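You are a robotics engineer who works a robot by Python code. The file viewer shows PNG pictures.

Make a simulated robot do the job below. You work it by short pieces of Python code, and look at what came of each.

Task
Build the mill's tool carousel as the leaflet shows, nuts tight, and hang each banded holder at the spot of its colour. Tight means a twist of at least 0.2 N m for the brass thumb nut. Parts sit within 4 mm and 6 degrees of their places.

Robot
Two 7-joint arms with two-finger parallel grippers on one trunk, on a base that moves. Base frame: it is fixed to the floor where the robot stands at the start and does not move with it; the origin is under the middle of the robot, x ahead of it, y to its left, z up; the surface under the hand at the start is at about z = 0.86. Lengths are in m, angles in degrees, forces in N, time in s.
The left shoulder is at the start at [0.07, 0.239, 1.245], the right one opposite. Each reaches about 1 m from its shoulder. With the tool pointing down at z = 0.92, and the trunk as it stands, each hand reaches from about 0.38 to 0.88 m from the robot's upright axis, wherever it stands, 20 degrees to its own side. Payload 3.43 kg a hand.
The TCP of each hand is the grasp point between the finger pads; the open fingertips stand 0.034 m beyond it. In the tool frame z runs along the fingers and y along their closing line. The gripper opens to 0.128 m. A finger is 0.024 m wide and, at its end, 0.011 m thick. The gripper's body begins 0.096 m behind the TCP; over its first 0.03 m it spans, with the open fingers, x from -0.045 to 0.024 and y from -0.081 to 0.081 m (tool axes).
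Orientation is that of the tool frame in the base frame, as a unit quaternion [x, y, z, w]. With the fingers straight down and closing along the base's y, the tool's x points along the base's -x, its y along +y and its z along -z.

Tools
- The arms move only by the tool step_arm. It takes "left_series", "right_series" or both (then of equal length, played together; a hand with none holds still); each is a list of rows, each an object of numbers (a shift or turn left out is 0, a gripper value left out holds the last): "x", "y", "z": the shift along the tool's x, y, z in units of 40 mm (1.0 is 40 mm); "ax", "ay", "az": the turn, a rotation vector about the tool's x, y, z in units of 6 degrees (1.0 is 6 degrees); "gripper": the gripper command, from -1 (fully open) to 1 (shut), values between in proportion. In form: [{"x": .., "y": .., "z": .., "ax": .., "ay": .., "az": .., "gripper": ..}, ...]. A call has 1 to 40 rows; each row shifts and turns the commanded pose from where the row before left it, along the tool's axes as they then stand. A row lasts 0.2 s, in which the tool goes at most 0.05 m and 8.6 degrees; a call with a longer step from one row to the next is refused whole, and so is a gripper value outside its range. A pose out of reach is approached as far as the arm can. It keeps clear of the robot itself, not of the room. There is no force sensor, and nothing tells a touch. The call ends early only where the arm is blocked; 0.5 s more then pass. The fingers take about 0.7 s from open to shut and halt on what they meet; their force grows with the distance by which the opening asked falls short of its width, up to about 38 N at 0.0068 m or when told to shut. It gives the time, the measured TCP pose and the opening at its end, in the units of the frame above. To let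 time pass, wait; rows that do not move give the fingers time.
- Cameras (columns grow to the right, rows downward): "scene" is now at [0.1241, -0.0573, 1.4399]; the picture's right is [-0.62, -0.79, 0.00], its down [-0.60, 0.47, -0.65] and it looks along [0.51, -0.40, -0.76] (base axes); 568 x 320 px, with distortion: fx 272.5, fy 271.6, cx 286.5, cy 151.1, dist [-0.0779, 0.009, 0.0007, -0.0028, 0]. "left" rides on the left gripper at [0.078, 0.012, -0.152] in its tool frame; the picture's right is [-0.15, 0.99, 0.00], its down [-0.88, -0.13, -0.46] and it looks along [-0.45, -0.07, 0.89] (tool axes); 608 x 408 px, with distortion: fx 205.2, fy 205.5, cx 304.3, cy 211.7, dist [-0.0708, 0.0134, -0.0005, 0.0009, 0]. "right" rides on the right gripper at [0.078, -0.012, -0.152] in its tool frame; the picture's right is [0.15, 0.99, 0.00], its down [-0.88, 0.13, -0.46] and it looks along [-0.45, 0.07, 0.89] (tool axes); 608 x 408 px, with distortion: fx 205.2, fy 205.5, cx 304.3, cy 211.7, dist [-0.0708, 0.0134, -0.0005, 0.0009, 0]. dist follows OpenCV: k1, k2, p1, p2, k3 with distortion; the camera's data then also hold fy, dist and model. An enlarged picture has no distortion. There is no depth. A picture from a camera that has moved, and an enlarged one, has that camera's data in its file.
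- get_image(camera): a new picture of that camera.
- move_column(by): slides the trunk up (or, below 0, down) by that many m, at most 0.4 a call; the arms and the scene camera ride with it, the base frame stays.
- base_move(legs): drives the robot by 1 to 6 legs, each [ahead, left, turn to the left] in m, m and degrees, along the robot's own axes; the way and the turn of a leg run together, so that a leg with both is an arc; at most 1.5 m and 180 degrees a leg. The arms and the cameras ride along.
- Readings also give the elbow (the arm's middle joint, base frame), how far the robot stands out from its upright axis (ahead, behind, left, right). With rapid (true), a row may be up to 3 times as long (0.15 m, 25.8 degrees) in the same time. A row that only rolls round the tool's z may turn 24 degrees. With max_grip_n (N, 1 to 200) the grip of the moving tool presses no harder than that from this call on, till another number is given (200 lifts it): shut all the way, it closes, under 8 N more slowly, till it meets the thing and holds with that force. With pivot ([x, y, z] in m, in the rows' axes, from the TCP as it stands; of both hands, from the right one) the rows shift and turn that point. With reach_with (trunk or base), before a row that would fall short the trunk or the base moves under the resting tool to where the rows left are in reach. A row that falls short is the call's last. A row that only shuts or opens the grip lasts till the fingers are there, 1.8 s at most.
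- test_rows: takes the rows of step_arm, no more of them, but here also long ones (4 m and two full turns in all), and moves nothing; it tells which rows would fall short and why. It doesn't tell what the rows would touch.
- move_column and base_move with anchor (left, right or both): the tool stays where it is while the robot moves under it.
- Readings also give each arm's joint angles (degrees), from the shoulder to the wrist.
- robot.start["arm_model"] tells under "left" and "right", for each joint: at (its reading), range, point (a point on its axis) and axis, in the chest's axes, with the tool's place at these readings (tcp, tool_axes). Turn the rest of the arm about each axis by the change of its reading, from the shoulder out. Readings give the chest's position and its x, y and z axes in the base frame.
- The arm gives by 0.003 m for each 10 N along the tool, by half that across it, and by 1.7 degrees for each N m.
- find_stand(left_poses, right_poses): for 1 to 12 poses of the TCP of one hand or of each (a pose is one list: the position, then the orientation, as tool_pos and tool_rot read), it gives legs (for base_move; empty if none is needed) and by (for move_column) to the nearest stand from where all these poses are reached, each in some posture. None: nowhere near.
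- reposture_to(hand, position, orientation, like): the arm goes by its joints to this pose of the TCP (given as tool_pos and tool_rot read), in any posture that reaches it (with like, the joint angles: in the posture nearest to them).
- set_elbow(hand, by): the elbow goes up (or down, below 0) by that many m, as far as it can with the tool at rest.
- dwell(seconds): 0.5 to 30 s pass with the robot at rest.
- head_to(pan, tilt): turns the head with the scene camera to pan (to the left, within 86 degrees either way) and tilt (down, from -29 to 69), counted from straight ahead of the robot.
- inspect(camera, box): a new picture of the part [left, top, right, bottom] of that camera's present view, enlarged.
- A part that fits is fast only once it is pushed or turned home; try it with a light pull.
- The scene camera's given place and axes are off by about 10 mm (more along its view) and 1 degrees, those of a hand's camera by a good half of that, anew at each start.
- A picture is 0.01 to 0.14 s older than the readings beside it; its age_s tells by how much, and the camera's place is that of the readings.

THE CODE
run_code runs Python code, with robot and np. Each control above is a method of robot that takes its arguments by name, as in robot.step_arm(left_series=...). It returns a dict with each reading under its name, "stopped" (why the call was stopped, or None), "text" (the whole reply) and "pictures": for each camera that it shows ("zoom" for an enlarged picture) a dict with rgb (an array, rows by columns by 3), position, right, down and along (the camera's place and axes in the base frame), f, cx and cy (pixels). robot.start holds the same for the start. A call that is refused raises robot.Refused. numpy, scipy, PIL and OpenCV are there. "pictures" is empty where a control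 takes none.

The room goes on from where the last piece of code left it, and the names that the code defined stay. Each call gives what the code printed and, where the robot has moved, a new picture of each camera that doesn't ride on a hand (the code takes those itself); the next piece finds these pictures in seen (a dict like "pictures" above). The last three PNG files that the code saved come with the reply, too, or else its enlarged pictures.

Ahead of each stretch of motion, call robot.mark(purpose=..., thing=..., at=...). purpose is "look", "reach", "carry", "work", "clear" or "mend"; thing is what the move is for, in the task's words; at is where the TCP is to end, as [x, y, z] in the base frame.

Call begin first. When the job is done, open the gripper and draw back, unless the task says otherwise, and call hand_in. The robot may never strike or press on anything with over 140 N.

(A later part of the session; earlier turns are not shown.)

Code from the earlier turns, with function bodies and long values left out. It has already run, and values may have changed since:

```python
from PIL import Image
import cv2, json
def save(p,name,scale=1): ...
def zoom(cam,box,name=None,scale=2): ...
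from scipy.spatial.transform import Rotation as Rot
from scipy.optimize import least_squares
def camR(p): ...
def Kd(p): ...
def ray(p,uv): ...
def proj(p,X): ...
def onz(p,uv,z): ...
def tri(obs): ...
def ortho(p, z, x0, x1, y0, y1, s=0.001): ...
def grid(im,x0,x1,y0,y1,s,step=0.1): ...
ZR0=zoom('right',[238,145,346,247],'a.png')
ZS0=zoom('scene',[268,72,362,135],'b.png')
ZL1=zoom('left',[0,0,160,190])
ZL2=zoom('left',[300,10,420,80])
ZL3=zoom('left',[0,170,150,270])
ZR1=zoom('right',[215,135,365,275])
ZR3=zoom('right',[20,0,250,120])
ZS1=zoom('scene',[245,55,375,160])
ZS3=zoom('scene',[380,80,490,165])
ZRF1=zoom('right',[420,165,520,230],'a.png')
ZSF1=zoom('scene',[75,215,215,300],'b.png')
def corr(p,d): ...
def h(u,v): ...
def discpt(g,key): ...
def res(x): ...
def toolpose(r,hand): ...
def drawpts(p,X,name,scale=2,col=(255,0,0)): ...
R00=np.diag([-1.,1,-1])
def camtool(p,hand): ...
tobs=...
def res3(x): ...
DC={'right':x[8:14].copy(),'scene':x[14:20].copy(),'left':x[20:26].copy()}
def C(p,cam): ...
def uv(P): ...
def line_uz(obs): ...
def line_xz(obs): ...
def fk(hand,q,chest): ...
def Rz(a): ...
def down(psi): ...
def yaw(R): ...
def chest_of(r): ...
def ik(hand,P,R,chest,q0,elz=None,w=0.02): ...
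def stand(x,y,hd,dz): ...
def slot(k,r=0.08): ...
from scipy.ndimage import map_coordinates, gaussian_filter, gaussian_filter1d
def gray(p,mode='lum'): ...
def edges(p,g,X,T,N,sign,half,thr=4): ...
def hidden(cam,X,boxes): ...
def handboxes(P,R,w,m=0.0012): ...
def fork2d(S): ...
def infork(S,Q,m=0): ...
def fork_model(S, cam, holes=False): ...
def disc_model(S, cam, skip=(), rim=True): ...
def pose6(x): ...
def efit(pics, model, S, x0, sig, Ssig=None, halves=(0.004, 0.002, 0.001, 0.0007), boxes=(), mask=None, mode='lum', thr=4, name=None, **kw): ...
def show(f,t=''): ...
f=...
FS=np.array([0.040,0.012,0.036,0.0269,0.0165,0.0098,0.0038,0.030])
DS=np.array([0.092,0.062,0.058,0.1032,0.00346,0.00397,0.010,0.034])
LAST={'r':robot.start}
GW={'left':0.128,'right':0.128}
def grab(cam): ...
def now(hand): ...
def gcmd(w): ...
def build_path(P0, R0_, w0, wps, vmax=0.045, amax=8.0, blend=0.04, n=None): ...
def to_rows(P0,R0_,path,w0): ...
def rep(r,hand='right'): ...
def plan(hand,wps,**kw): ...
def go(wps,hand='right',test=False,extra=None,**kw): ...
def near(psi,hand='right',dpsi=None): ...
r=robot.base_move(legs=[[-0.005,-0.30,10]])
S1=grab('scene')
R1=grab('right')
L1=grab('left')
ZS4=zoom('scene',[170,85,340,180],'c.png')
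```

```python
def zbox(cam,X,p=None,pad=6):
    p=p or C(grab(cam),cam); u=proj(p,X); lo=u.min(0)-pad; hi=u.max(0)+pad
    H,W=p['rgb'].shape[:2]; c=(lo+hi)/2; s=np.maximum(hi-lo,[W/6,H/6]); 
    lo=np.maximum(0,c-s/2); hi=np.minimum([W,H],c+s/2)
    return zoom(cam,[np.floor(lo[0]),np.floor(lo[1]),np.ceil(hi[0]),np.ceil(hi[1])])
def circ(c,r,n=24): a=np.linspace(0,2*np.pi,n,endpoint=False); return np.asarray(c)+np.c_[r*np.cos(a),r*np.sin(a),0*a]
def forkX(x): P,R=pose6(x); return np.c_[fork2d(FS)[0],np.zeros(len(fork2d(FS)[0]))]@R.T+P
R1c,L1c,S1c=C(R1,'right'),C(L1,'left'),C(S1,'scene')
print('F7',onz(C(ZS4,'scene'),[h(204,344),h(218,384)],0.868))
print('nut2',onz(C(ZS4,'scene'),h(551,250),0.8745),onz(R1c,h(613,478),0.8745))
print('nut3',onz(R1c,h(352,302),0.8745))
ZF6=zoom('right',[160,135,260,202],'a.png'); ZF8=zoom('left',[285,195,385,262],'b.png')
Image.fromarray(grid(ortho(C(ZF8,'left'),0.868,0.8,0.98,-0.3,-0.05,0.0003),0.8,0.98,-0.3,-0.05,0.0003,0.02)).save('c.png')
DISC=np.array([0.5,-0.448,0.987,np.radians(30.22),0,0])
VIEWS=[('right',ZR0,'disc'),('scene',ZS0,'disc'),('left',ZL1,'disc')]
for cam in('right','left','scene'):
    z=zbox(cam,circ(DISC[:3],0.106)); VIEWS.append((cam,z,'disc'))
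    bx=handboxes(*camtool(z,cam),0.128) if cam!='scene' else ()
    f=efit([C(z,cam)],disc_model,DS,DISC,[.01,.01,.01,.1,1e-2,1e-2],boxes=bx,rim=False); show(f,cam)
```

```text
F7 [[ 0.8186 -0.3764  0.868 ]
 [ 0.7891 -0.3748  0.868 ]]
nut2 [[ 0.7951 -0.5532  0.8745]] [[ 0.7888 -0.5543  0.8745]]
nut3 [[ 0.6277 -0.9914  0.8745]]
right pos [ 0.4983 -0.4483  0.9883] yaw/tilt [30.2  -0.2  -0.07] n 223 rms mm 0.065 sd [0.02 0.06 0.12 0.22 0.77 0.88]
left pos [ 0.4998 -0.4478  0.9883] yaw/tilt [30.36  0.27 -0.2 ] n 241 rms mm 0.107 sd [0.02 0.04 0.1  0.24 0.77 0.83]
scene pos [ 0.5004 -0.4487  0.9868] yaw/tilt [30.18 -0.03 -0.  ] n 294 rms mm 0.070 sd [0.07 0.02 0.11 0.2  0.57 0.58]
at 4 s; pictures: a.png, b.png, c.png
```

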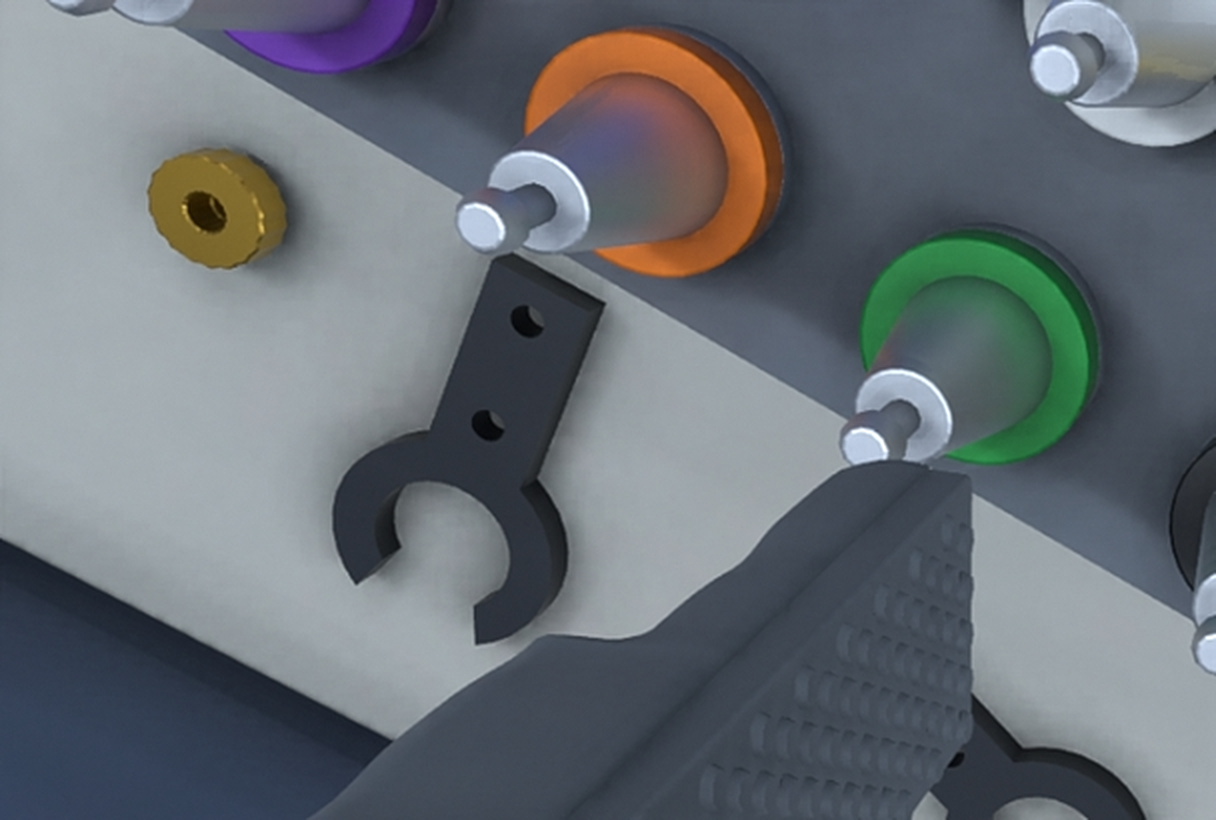

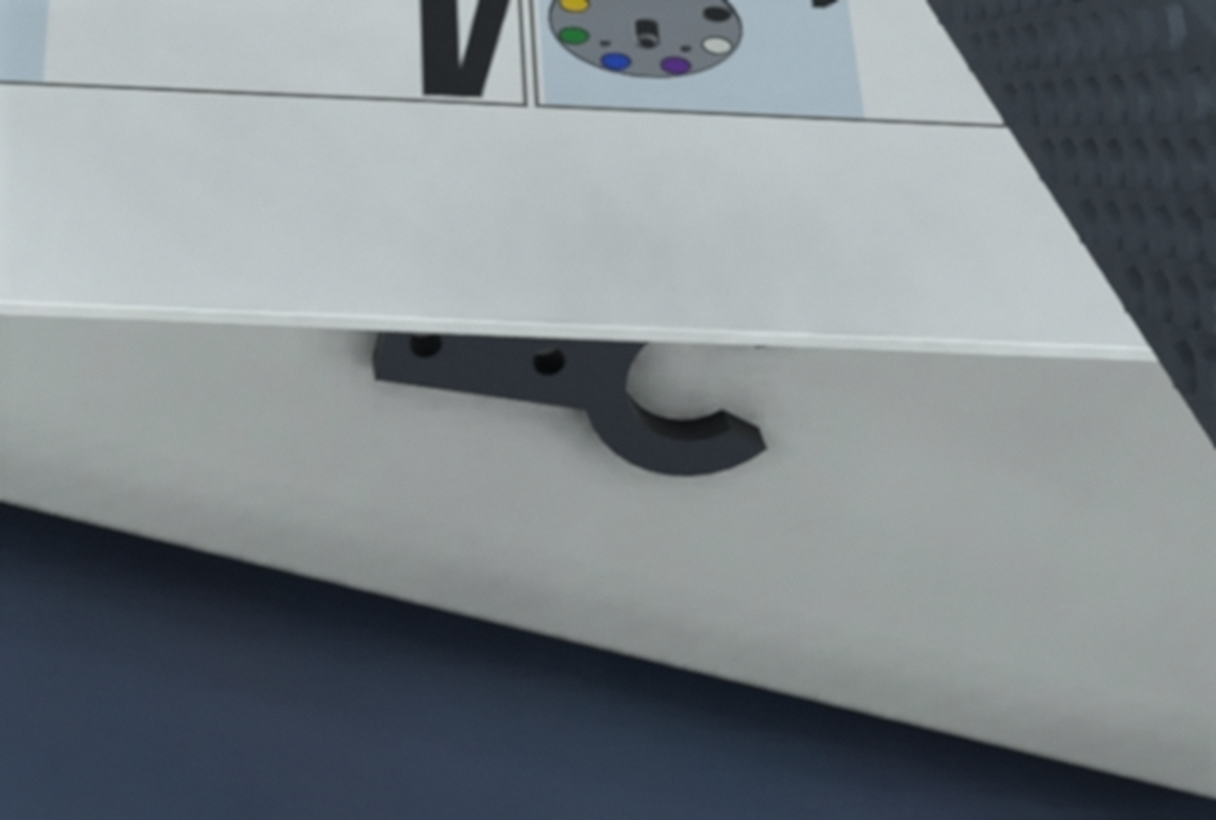

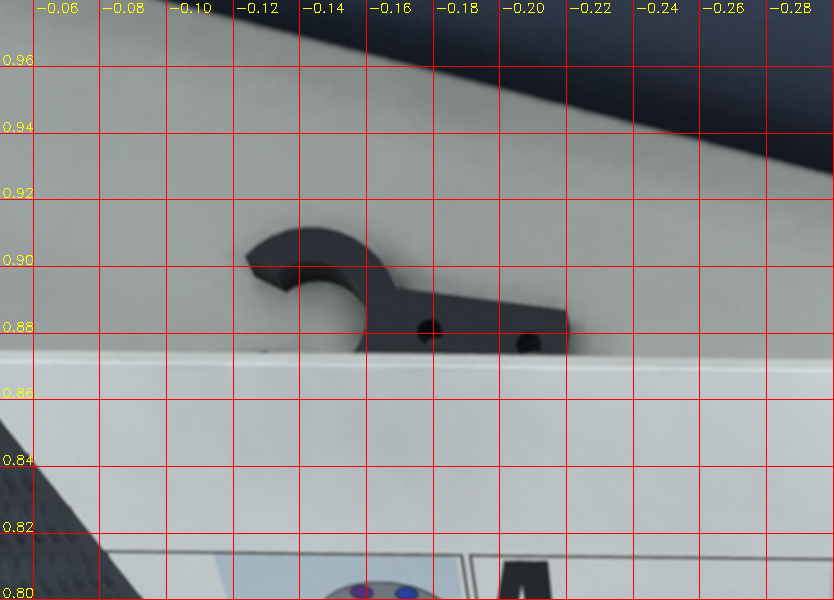

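```python
FK={1:[0.4782,0.0463,-114.55],2:[0.3133,-0.6712,102.1],3:[0.7746,-0.4639,167.5],4:[0.7223,-0.6371,105.7],5:[0.7163,-0.8028,54.1],7:[0.8186,-0.3764,-3.1],8:[0.880,-0.179,82.5]}
a,b=onz(C(ZF6,'right'),[h(487,425),h(527,321)],0.868); FK[6]=[a[0],a[1],np.degrees(np.arctan2(*(a-b)[[1,0]]))]; print(FK[6])
OBJ={'disc':DISC.copy()}
for k,v in FK.items(): OBJ['F%d'%k]=np.array([v[0],v[1],0.868,np.radians(v[2]),0,0])
EOBS=[]
def vkey(cam,p): return (cam,)+tuple(np.round(p['position'],4))
def addobs(cam,z,name,f):
    _,X,m,n,pxm=f; 
    if len(X)>15:
        i=np.linspace(0,len(X)-1,min(len(X),60)).astype(int); EOBS.append(dict(cam=cam,p={k:v for k,v in z.items() if k!='rgb'},key=vkey(cam,z),obj=name,X=X[i],m=m[i],n=n[i],pxm=pxm))
def fitfork(cam,name,z=None,w=None,add=True,pic=None,zs=0.004,halves=(0.005,0.002,0.001,0.0007)):
    if z is None: z=zbox(cam,forkX(OBJ[name]))
    bx=handboxes(*camtool(z,cam),w or GW[cam]) if cam!='scene' else ()
    f=efit([C(z,cam)],fork_model,FS,OBJ[name],[.01,.01,zs,.1,2e-3,2e-3],boxes=bx,holes=True,thr=2.5,name=pic,halves=halves); show(f,cam+' '+name)
    if add and f['n']>90: addobs(cam,z,name,f['pts'][0])
    return f
for cam,z,_ in VIEWS:
    bx=handboxes(*camtool(z,cam),0.128) if cam!='scene' else ()
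    f=efit([C(z,cam)],disc_model,DS,DISC,[.01,.01,.01,.1,1e-2,1e-2],boxes=bx,rim=False); addobs(cam,z,'disc',f['pts'][0])
for cam,z,n in[('right',ZRF1,'F1'),('left',ZL2,'F1'),('scene',ZSF1,'F1'),('right',ZR3,'F2'),('scene',ZS3,'F2'),('right',ZR1,'F4'),('left',ZL3,'F4'),('left',ZL3,'F5'),('scene',ZS1,'F3')]: fitfork(cam,n,z)
for cam,ns in(('right',(1,2,3,4,6,7)),('left',(1,3,4,5,6)),('scene',(1,3,4,7))):
    for k in ns: fitfork(cam,'F%d'%k)
def bundle(noise=(0.0004,0.001)):
    keys=sorted({o['key'] for o in EOBS}); names=sorted({o['obj'] for o in EOBS}); cams=['right','left','scene']
    x0=np.r_[np.concatenate([DC[c] for c in cams]),0.0116,0.0644,0.034,OBJ['F1'][2],np.concatenate([OBJ[n][:4] for n in names]),np.zeros(6*len(keys))]
    no=22; nv=no+4*len(names)
    def f(x):
        r=[]
        for o in EOBS:
            i=names.index(o['obj']); j=keys.index(o['key']); c=cams.index(o['cam'])
            y=np.r_[x[no+4*i:no+4*i+4],0,0]
            if o['obj'][0]=='F': y[2]=x[21]
            P,R=pose6(y); p=corr(o['p'],x[6*c:6*c+6]+x[nv+6*j:nv+6*j+6])
            r.append(((proj(p,o['X']@R.T+P)-o['m'])*o['n']).sum(1)/o['pxm']/0.0002)
        for c,hand,p,(sx,sy),uv_ in tobs:
            if (hand,sx,sy)==('left',-1,-1): continue
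            P,R=camtool(p,hand); k=cams.index(hand)
            r.append((proj(corr(p,x[6*k:6*k+6]),P+R@(x[18:21]*[sx,sy,1]))[0]-uv_)/1.0)
        r.append((x[18:21]-[0.012,0.0643,0.034])/[0.0005,0.0005,0.0007])
        r.append(x[:18]/(([.006]*3+[.008]*3)*2+[.01]*3+[.014]*3)); r.append((x[no:nv]-x0[no:nv])/0.05)
        r.append(x[nv:]/np.tile([noise[0]]*3+[noise[1]]*3,len(keys)))
        return np.concatenate(r)
    s=least_squares(f,x0,x_scale=1e-3,max_nfev=8); x=s.x; sd=np.sqrt(np.diag(np.linalg.inv(s.jac.T@s.jac)))
    for k,c in enumerate(cams): DC[c]=x[6*k:6*k+6].copy(); print(c,DC[c]*1e3,'sd',(sd[6*k:6*k+6]*1e3).round(2))
    for i,n in enumerate(names):
        OBJ[n][:4]=x[no+4*i:no+4*i+4]
    for n in OBJ:
        if n[0]=='F': OBJ[n][2]=x[21]
    print('finger',x[18:21]*1e3,'fork top',x[21],'disc',OBJ['disc'][:3],np.degrees(OBJ['disc'][3]),'cost',s.cost,len(s.fun))
    print('view noise rms',np.sqrt((x[nv:].reshape(-1,6)**2).mean(0))*1e3)
    return x[nv:].reshape(-1,6)
bundle()
chN=chest_of(LAST['r']); q=np.array(LAST['r']['right_joint angles'])
for q4 in(2,144):
    qq=q.copy(); qq[3]=q4; pts=fk('right',qq,chN)[2]; print(q4,np.linalg.norm(pts[5]-pts[1]),pts[1])
```

```text
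[np.float64(0.6634013307391675), np.float64(-0.9267285664598494), np.float64(-13.1965899291296)]
right F1 pos [0.4783 0.0468 0.8675] yaw/tilt [-114.56   -0.1    -0.1 ] n 176 rms mm 0.045 sd [0.09 0.29 0.29 0.49 1.04 1.27]
left F1 pos [0.4781 0.0464 0.8674] yaw/tilt [-114.47    0.02    0.11] n 189 rms mm 0.071 sd [0.03 0.05 0.17 0.61 1.77 1.55]
scene F1 pos [0.4796 0.0468 0.8656] yaw/tilt [-114.55   -0.04   -0.05] n 186 rms mm 0.074 sd [0.21 0.06 0.33 0.89 1.41 1.61]
right F2 pos [ 0.3133 -0.6709  0.868 ] yaw/tilt [102.41   0.13  -0.11] n 183 rms mm 0.127 sd [0.02 0.12 0.26 0.52 1.48 1.66]
scene F2 pos [ 0.3141 -0.6738  0.8653] yaw/tilt [102.32  -0.12  -0.04] n 176 rms mm 0.119 sd [0.14 0.43 0.39 0.58 1.03 1.45]
right F4 pos [ 0.724  -0.6375  0.8659] yaw/tilt [105.38  -0.08  -0.11] n 149 rms mm 0.126 sd [0.29 0.14 0.37 1.25 1.46 1.56]
left F4 pos [ 0.7239 -0.6419  0.8644] yaw/tilt [105.5   -0.15   0.02] n 167 rms mm 0.134 sd [0.11 0.39 0.29 0.6  0.9  1.33]
left F5 pos [ 0.7179 -0.8099  0.8638] yaw/tilt [53.88 -0.16  0.16] n 175 rms mm 0.144 sd [0.15 0.68 0.39 1.43 1.19 0.86]
scene F3 pos [ 0.7818 -0.4684  0.8622] yaw/tilt [168.15  -0.11  -0.23] n 160 rms mm 0.133 sd [0.52 0.32 0.45 0.77 1.48 0.99]
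right F1 pos [0.4766 0.047  0.8676] yaw/tilt [-114.53   -0.08    0.01] n 172 rms mm 0.062 sd [0.04 0.46 0.36 0.6  1.02 1.12]
right F2 pos [ 0.3114 -0.6712  0.8692] yaw/tilt [102.35   0.01  -0.02] n 187 rms mm 0.089 sd [0.05 0.03 0.28 0.52 1.82 1.61]
right F3 pos [ 0.7736 -0.4636  0.8673] yaw/tilt [168.01  -0.    -0.02] n 184 rms mm 0.047 sd [0.21 0.14 0.35 0.87 1.42 1.49]
right F4 pos [ 0.7208 -0.6369  0.8684] yaw/tilt [105.44   0.02  -0.04] n 182 rms mm 0.041 sd [0.16 0.03 0.31 1.02 1.69 1.54]
right F6 pos [ 0.6632 -0.9264  0.8687] yaw/tilt [-12.99  -0.01   0.02] n 159 rms mm 0.040 sd [0.17 0.17 0.41 0.62 1.53 1.45]
right F7 pos [ 0.8177 -0.3752  0.8667] yaw/tilt [-3.94 -0.05  0.01] n 148 rms mm 0.050 sd [0.32 0.26 0.48 1.08 1.67 1.53]
left F1 pos [0.4767 0.048  0.8672] yaw/tilt [-114.34    0.06    0.08] n 184 rms mm 0.071 sd [0.05 0.15 0.25 0.71 1.47 1.3 ]
left F3 pos [ 0.7753 -0.4627  0.867 ] yaw/tilt [168.15  -0.07   0.01] n 162 rms mm 0.084 sd [0.11 0.11 0.29 0.72 1.66 1.54]
left F4 pos [ 0.7235 -0.6368  0.8664] yaw/tilt [105.59  -0.06  -0.14] n 184 rms mm 0.097 sd [0.09 0.23 0.32 0.58 1.18 1.56]
left F5 pos [ 0.7179 -0.804   0.8655] yaw/tilt [54.25 -0.09  0.08] n 184 rms mm 0.101 sd [0.1  0.37 0.36 1.15 1.42 1.1 ]
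left F6 pos [ 0.6662 -0.9266  0.8667] yaw/tilt [-12.8    0.02  -0.09] n 185 rms mm 0.064 sd [0.05 0.4  0.32 1.4  0.99 1.09]
scene F1 pos [0.4793 0.0467 0.866 ] yaw/tilt [-114.56   -0.06   -0.02] n 183 rms mm 0.055 sd [0.19 0.21 0.36 0.48 1.16 1.44]
scene F3 pos [ 0.7771 -0.4648  0.8655] yaw/tilt [167.98  -0.05  -0.14] n 182 rms mm 0.050 sd [0.42 0.09 0.43 0.56 1.52 1.08]
scene F4 pos [ 0.7238 -0.6382  0.8661] yaw/tilt [105.38  -0.06  -0.06] n 185 rms mm 0.051 sd [0.42 0.22 0.47 1.1  1.25 1.41]
scene F7 pos [ 0.8214 -0.3766  0.8653] yaw/tilt [-3.94 -0.01 -0.08] n 172 rms mm 0.042 sd [0.48 0.03 0.47 0.5  1.49 0.99]
right [-0.6529  2.6051 -4.3348 -5.7827  4.9735 -3.3678] sd [0.2  0.37 1.41 0.71 0.82 0.82]
left [ 10.6014   1.2594  13.6733 -12.8282  12.5754  -7.8409] sd [0.27 0.43 1.43 0.74 0.77 0.99]
scene [ 6.2627 13.6998 -4.7104  4.2512 -1.2339 -9.6386] sd [0.65 0.77 1.3  0.72 0.91 0.94]
finger [11.7067 65.045  33.8765] fork top 0.8695285592845383 disc [ 0.4985 -0.4482  0.9898] 30.20970504433738 cost 316.64883476237424 1903
view noise rms [0.4644 0.2527 0.4172 0.6899 0.3725 0.6475]
2 0.7660330458634753 [ 0.1309 -0.5262  1.3239]
144 0.3110288062791164 [ 0.1309 -0.5262  1.3239]
at 4 s; pictures: 088_zoom.png, 090_zoom.png, 092_zoom.png
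```

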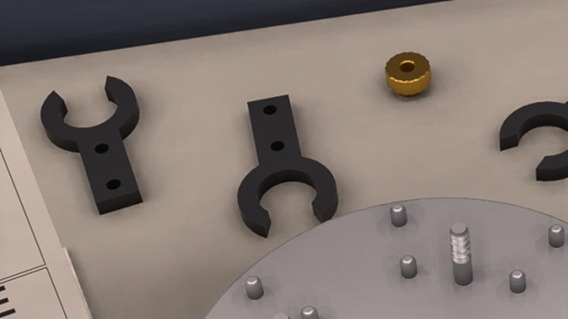

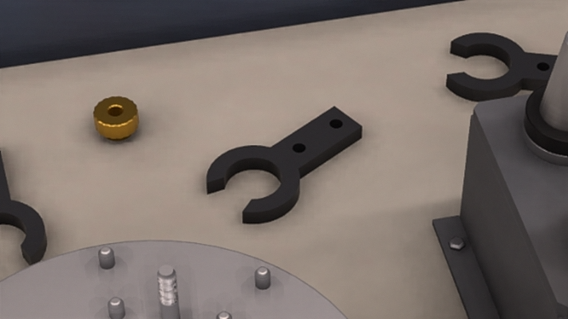

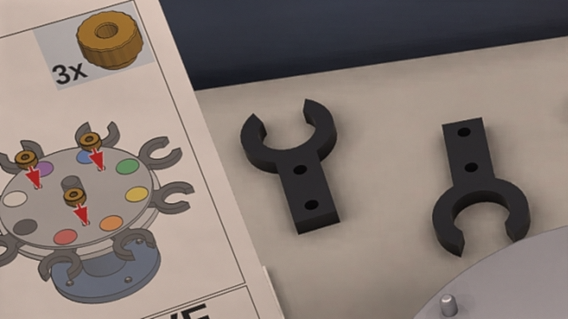

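```python
GOFF=-0.007; TIP=0.034
def grip_xy(name):
    o=OBJ[name]; return o[:2]+GOFF*np.array([np.cos(o[3]),np.sin(o[3])])
g=grip_xy('F3'); psi=np.degrees(OBJ['F3'][3])-180
wr=[dict(p=[g[0]-0.01,g[1],1.08],psi=psi,w=0.046,tilt=[0,0,0],b=0.1),dict(p=[*g,0.945])]
wl=[dict(p=[0.52,0.05,1.23],psi=30,b=0.15),dict(p=[0.33,0.27,1.15],psi=50)]
rr,pr=plan('right',wr); rl,pl=plan('left',wl); n=max(len(rr),len(rl))
rr,pr=plan('right',wr,n=n); rl,pl=plan('left',wl,n=n)
print(n,robot.test_rows(left_series=rl,right_series=rr)['text']); print(pr[:,[0,1,2,3,7]])
```

```text
17 every row is in reach
[[  0.5012  -0.6571   1.2798   9.1192   0.1252]
 [  0.5202  -0.6436   1.2657   7.6361   0.1196]
 [  0.5439  -0.6267   1.2482   5.7822   0.1127]
 [  0.5676  -0.6098   1.2306   3.9283   0.1057]
 [  0.5913  -0.593    1.2131   2.0744   0.0988]
 [  0.615   -0.5761   1.1955   0.2205   0.0918]
 [  0.6387  -0.5592   1.1779  -1.6334   0.0848]
 [  0.6624  -0.5424   1.1604  -3.4873   0.0779]
 [  0.6861  -0.5255   1.1428  -5.3412   0.0709]
 [  0.7097  -0.5087   1.1251  -7.1864   0.064 ]
 [  0.732   -0.493    1.1048  -8.9072   0.0575]
 [  0.7517  -0.4796   1.0807 -10.3885   0.052 ]
 [  0.7669  -0.4697   1.052  -11.4712   0.0479]
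 [  0.7752  -0.4653   1.0195 -11.9586   0.0461]
 [  0.7779  -0.4651   0.9857 -11.9751   0.046 ]
 [  0.7799  -0.4651   0.9586 -11.9751   0.046 ]
 [  0.7809  -0.4651   0.945  -11.9751   0.046 ]]
at 4 s; pictures: scene
```

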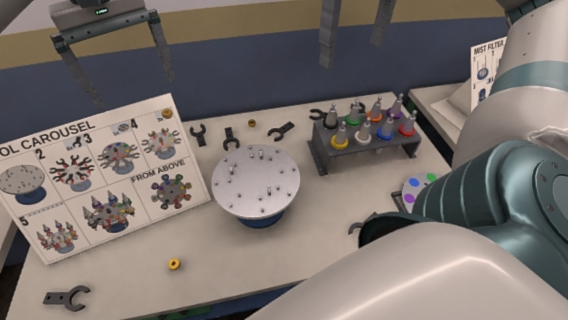

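```python
robot.mark(purpose='reach',thing='fork',at=[*g,0.896])
r=robot.step_arm(left_series=rl,right_series=rr); GW['right']=0.046; rep(r); rep(r,'left')
save(grab('right'),'b.png',2)
f=fitfork('right','F3',pic='a.png')
```

```text
t 9.1 stop None right [ 0.7798 -0.4629  0.9463] psi -11.89 tilt [ 0.14 -0.1 ] read [0.7786, -0.4623, 0.946] w 0.046 q [76.0, 35.5, -87.0, 71.4, -99.4, 81.3, -122.0] elb [0.518, -0.6811, 1.2394]
t 9.1 stop None left [0.3294 0.2713 1.1516] psi 50.00 tilt [-0.31  0.27] read [0.33, 0.2731, 1.1499] w 0.1281 q [91.2, 89.4, -80.4, 122.9, 95.9, -99.2, 74.0] elb [0.0092, 0.376, 1.3328]
right F3 pos [ 0.7742 -0.4639  0.87  ] yaw/tilt [167.99  -0.03  -0.02] n 190 rms mm 0.070 sd [0.04 0.02 0.12 0.51 1.77 1.53]
at 9 s; pictures: scene, b.png, a.png
```

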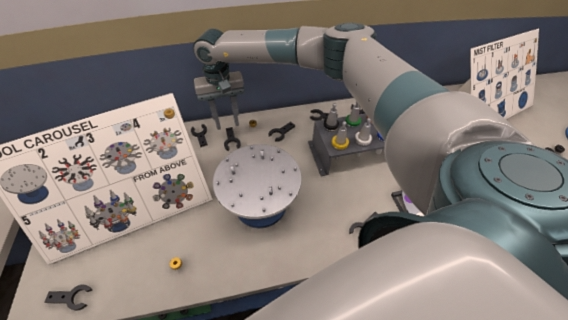

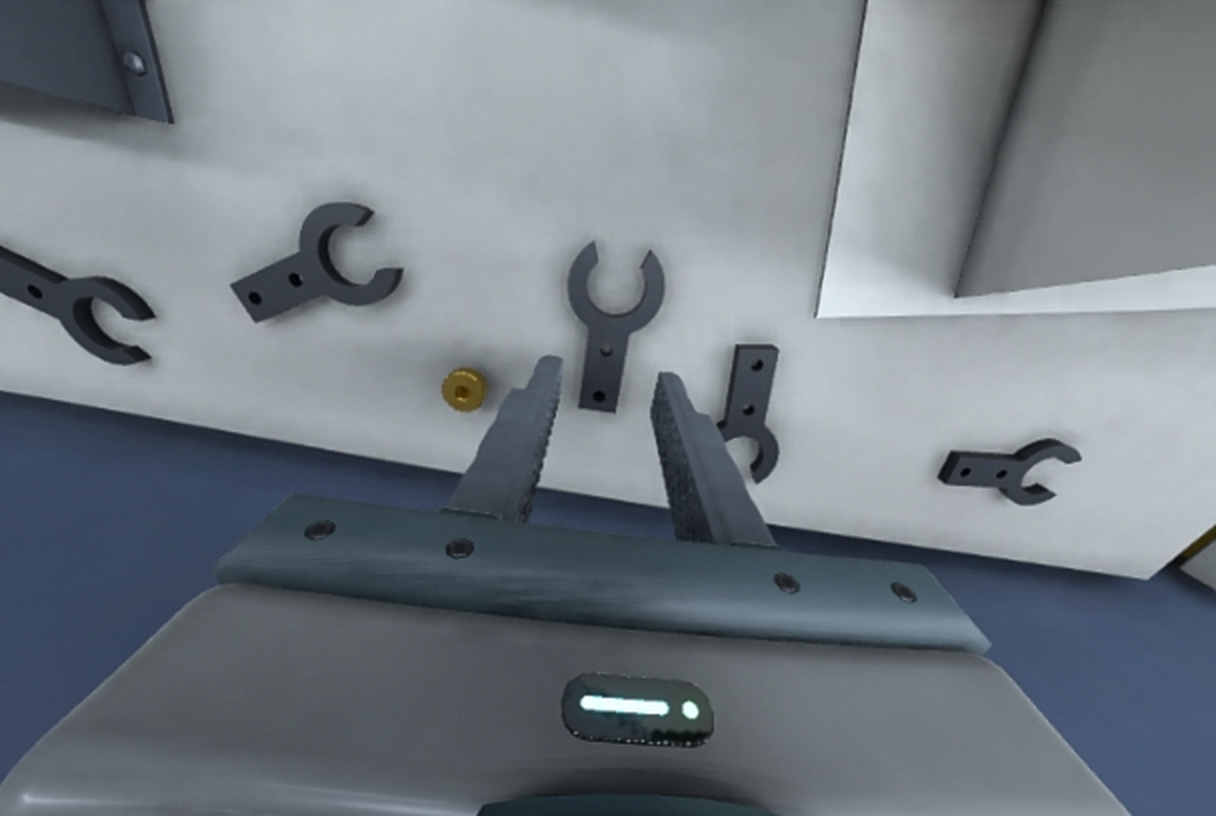

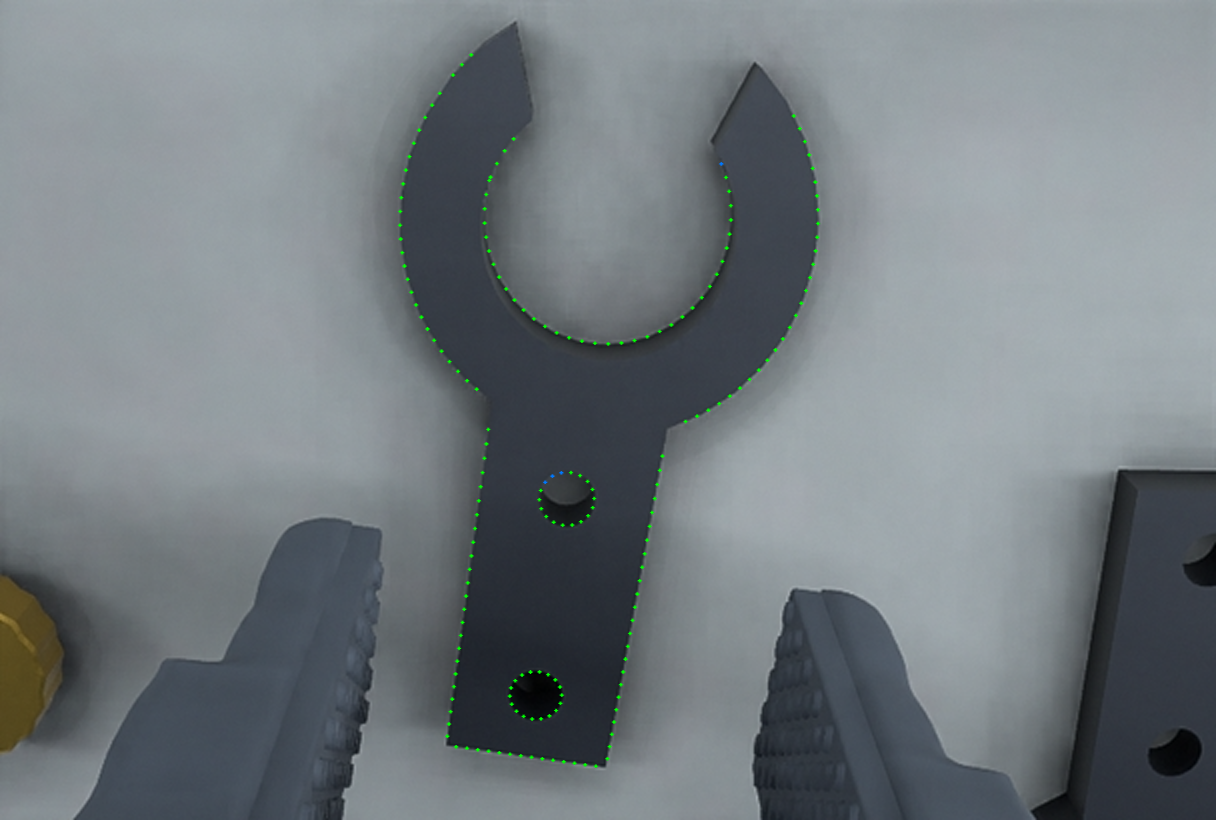

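```python
f3=f
for n in('F8','F7','F4','F5'):
    ff=fitfork('right',n)
    if n=='F8': OBJ[n][:4]=ff['x'][:4]
def pick(f,typ,gap=0.002):
    o=f['x']; g=o[:2]+GOFF*np.array([np.cos(o[3]),np.sin(o[3])])
    psi=near(np.degrees(o[3])-(180 if typ=='T' else 0)); z=o[2]-0.01+gap+TIP
    rows,path=plan('right',[dict(p=[*g,z+0.015],psi=psi,tilt=[0,0,0],v=0.025,b=0.01),dict(p=[*g,z],v=0.015)])
    r=robot.step_arm(right_series=rows+[dict(x=0),dict(gripper=1.0)]); GW['right']=0.0; rep(r); print('aim',g,z,psi)
    return r
def held_guess(typ,gap=0.002):
    P,R=now('right'); return np.r_[P+R@[(-GOFF if typ=='T' else GOFF),0,TIP+gap-0.01],np.radians(yaw(R)+(180 if typ=='T' else 0)),0,0]
def fitheld(typ,gap=0.002,pic=None):
    x0=held_guess(typ,gap); z=zbox('right',forkX(x0)); P,R=camtool(z,'right')
    f=efit([C(z,'right')],fork_model,FS,x0,[.004,.004,.003,.03,.02,.02],boxes=handboxes(P,R,0.024),holes=True,thr=2.5,name=pic,halves=(0.003,0.0015,0.001,0.0007)); show(f,'held')
    p,Rf=pose6(f['x']); print('  in tool mm',(p-P)@R*1e3,'rot',np.degrees(Rot.from_matrix((R@R00@Rz(180 if typ=='T' else 0)).T@Rf).as_rotvec()).round(2))
    return f
r=pick(f3,'T'); fh=fitheld('T',pic='a.png')
```

```text
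right F8 pos [ 0.8804 -0.1811  0.8699] yaw/tilt [82.3  -0.17 -0.05] n 170 rms mm 0.054 sd [0.14 0.22 0.19 0.77 0.91 1.22]
right F7 pos [ 0.8179 -0.376   0.8701] yaw/tilt [-3.95 -0.03  0.03] n 134 rms mm 0.062 sd [0.08 0.07 0.19 0.85 1.82 1.55]
right F4 pos [ 0.7216 -0.6368  0.8705] yaw/tilt [105.36  -0.02  -0.02] n 163 rms mm 0.066 sd [0.02 0.1  0.13 0.54 1.1  1.52]
right F5 pos [ 0.7151 -0.8019  0.8712] yaw/tilt [54.13 -0.05  0.01] n 136 rms mm 0.052 sd [0.03 0.31 0.22 1.51 1.38 1.44]
t 11.1 stop None right [ 0.7817 -0.4658  0.8963] psi -11.88 tilt [0.12 0.03] read [0.7813, -0.4639, 0.8964] w 0.0229 q [72.3, 33.7, -87.7, 66.8, -100.9, 77.2, -124.2] elb [0.5176, -0.6701, 1.2142]
aim [ 0.7811 -0.4653] 0.8959586921285166 -12.012835016009925
held pos [ 0.7742 -0.4645  0.8702] yaw/tilt [167.96  -0.06   0.03] n 149 rms mm 0.063 sd [0.04 0.02 0.1  0.75 3.76 2.12]
  in tool mm [ 7.5274 -0.2429 26.1407] rot [-0.05  0.01 -0.16]
at 11 s; pictures: scene, a.png
```

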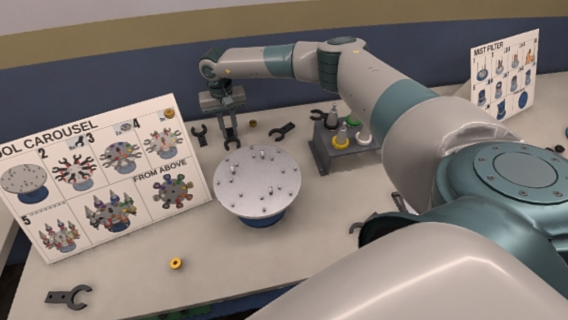

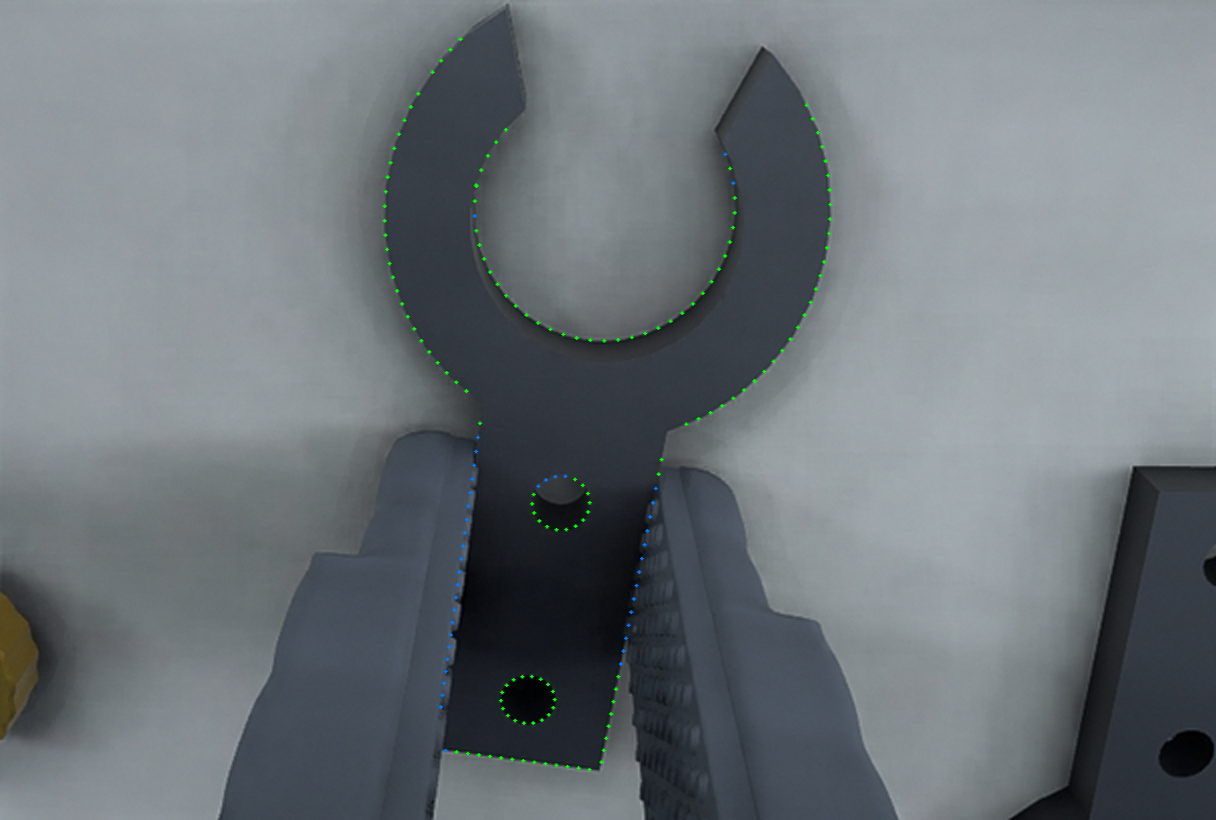

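```python
def slotpose(k,d=None):
    d=OBJ['disc'] if d is None else d
    P,R=pose6(d); Rk=R@Rz(45*k); return P+Rk@[0.092,0,0.0100],Rk
def inhand(f):
    P,R=now('right'); p,Rf=pose6(f['x']); return (p-P)@R,R.T@Rf
def tool_for(Pt,Rt,ih):
    R=Rt@ih[1].T; return Pt-R@ih[0],R
def tiltof(R): return np.degrees(Rot.from_matrix(down(yaw(R)).T@R).as_rotvec())
PLACED=[]
def carry(k,fh,via=(),psi_hint=None,hover=0.016,test=False,zc=1.085):
    P,R=now('right'); Pt,Rt=tool_for(*slotpose(k),inhand(fh)); psi=yaw(Rt); ref=yaw(R) if psi_hint is None else yaw(R)+psi_hint
    psi=ref+((psi-ref+180)%360-180)
    wp=(list(via) or [dict(p=[P[0],P[1],zc],v=0.04,b=0.07)])+[dict(p=[Pt[0],Pt[1],zc],psi=psi,tilt=[0,0,0],b=0.025),dict(p=Pt+[0,0,hover],v=0.015)]
    if not test: robot.mark(purpose='carry',thing='fork',at=list(Pt))
    return go(wp,test=test)
def forkboxes(x,m=0.0015):
    P,R=pose6(x); return [(P,R,np.array([-0.04-m,-0.012-m,-0.01]),np.array([0.02,0.012+m,0])),(P,R,np.array([0.009-m,-0.027-m,-0.01]),np.array([0.06,0.027+m,0]))]
def x6(P,R):
    a=np.arctan2(R[1,0],R[0,0]); w=Rot.from_matrix(R@Rot.from_rotvec([0,0,-a]).as_matrix()).as_rotvec(); return np.r_[P,a,w[:2]]
def fitdisc(boxes,pic=None,skip=None,add=True):
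    z=zbox('right',circ(OBJ['disc'][:3],0.098)); P,R=camtool(z,'right')
    bx=list(boxes)+[b for k in PLACED for b in forkboxes(x6(*slotpose(k)),0.001)]
    f=efit([C(z,'right')],disc_model,DS,OBJ['disc'],[.003,.003,.002,.02,.002,.002],boxes=bx,rim=False,skip=tuple(PLACED),name=pic,halves=(0.003,0.0015,0.001,0.0007)); show(f,'disc')
    if add: addobs('right',z,'disc',f['pts'][0])
    return f
def align(k,typ):
    fh=fitheld(typ,pic='a.png'); P,R=now('right')
    fd=fitdisc(handboxes(P,R,0.024)+forkboxes(fh['x']),pic='b.png')
    Ps,Rs=slotpose(k,fd['x']); p,Rf=pose6(fh['x'])
    print('fork in slot axes mm',(p-Ps)@Rs*1e3,'tail hole',(p-Rf[:,0]*0.03-Ps)@Rs*1e3+[30,0,0],'rot',np.degrees(Rot.from_matrix(Rs.T@Rf).as_rotvec()).round(2))
    return fh,fd
carry(2,fh,test=True)
r=carry(2,fh); fh,fd=align(2,'T')
```

```text
16 rows: every row is in reach
t 14.8 stop None right [ 0.4554 -0.3748  1.0413] psi -59.92 tilt [-0.18  0.17] read [0.4542, -0.3743, 1.0427] w 0.0229 q [80.3, 39.7, -87.7, 136.3, -98.3, 92.4, -13.9] elb [0.515, -0.7104, 1.2703]
held pos [ 0.4514 -0.3683  1.0151] yaw/tilt [119.95   0.26  -0.19] n 136 rms mm 0.104 sd [0.04 0.04 0.1  0.85 2.37 3.62]
  in tool mm [ 7.5655 -0.2659 26.1774] rot [-0.12  0.04 -0.13]
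disc pos [ 0.4982 -0.448   0.9897] yaw/tilt [30.2   0.02 -0.07] n 63 rms mm 0.051 sd [0.02 0.05 0.12 0.63 1.33 1.63]
fork in slot axes mm [ 0.3728  0.3486 15.4906] tail hole [ 0.3732  0.4778 15.4112] rot [-0.22 -0.15 -0.25]
at 15 s; pictures: scene, a.png, b.png
```

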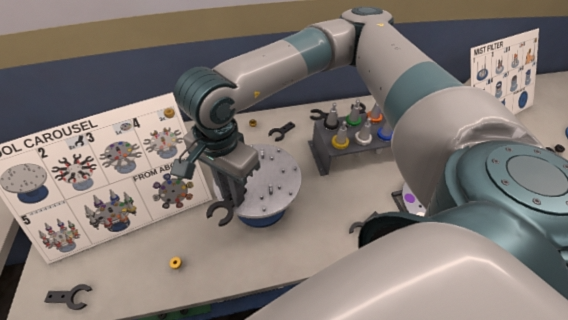

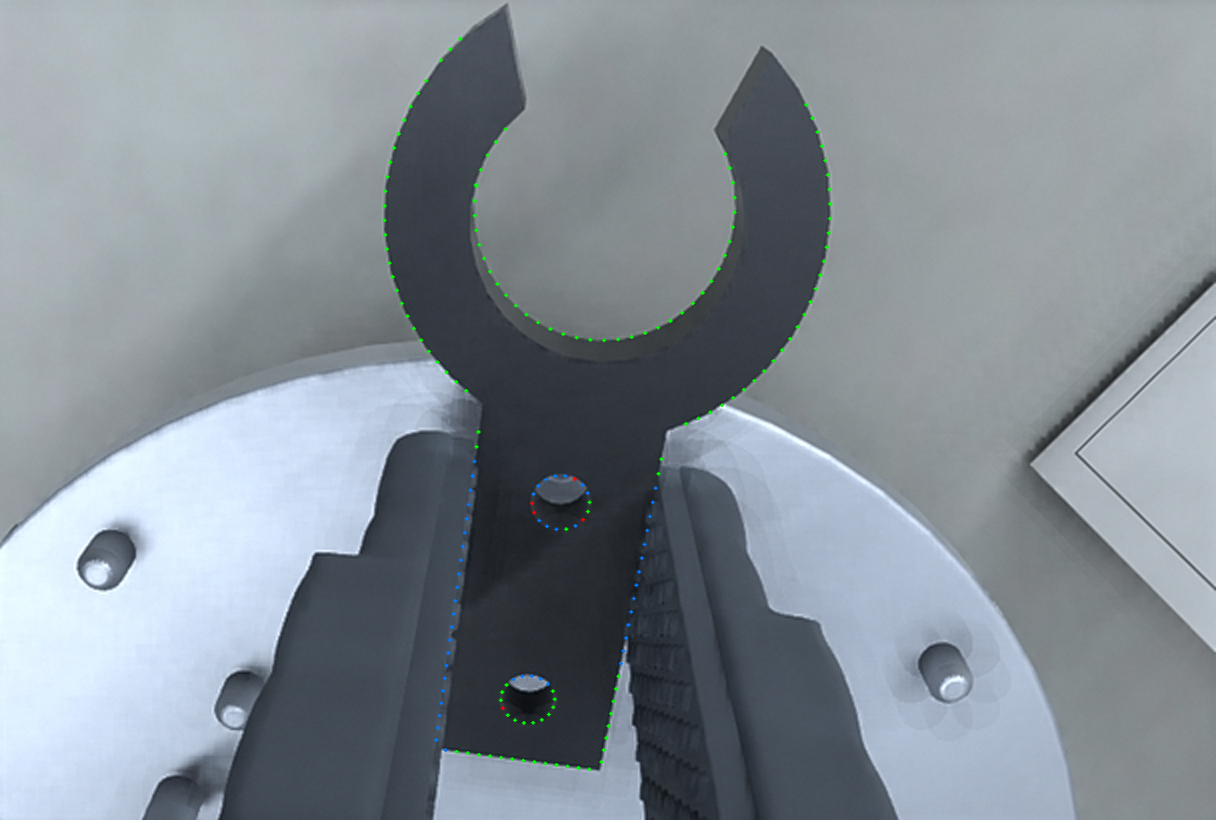

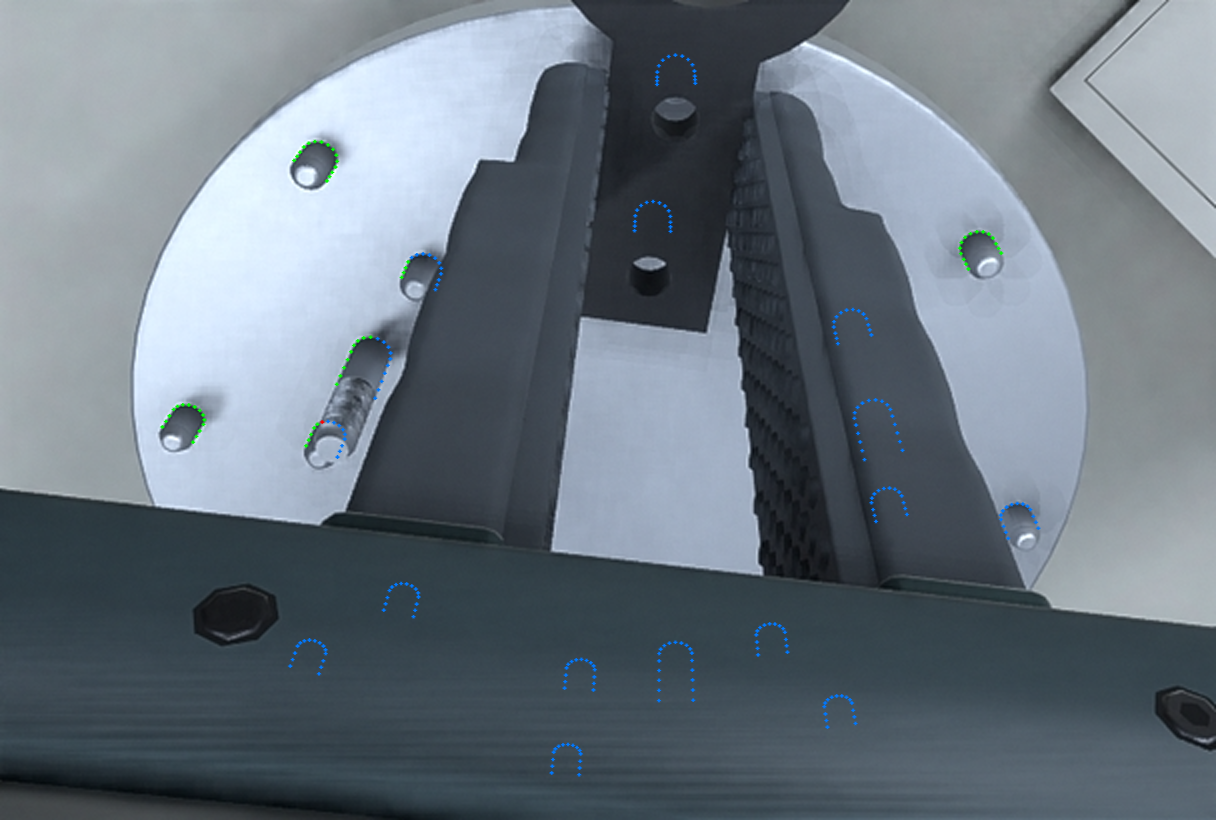

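```python
def insert(k,fh,fd,press=0.0006):
    Pt,Rt=tool_for(*slotpose(k,fd['x']),inhand(fh)); P,R=now('right')
    return go([dict(p=Pt+[0,0,0.0115],psi=near(yaw(Rt)),tilt=tiltof(Rt),v=0.005,b=0.001),dict(p=Pt-[0,0,press],v=0.005)])
r=insert(2,fh,fd); fh,fd=align(2,'T')
```

```text
t 16.0 stop None right [ 0.4567 -0.3755  1.0263] psi -59.49 tilt [ 0.33 -0.04] read [0.4558, -0.3752, 1.0258] w 0.0229 q [78.8, 39.4, -88.8, 135.4, -100.3, 92.0, -14.8] elb [0.5144, -0.7093, 1.2567]
held pos [ 0.4525 -0.3692  1.0002] yaw/tilt [120.4   -0.21   0.14] n 141 rms mm 0.062 sd [0.03 0.04 0.1  0.78 2.4  3.6 ]
  in tool mm [ 7.5625 -0.2621 26.1301] rot [-0.1   0.06 -0.11]
disc pos [ 0.4984 -0.4488  0.9902] yaw/tilt [30.27 -0.11 -0.02] n 53 rms mm 0.064 sd [0.03 0.05 0.11 0.91 1.4  1.75]
fork in slot axes mm [-0.0695 -0.4844  0.1399] tail hole [-0.0694 -0.5507  0.1409] rot [0.19 0.   0.13]
at 16 s; pictures: scene, a.png, b.png
```

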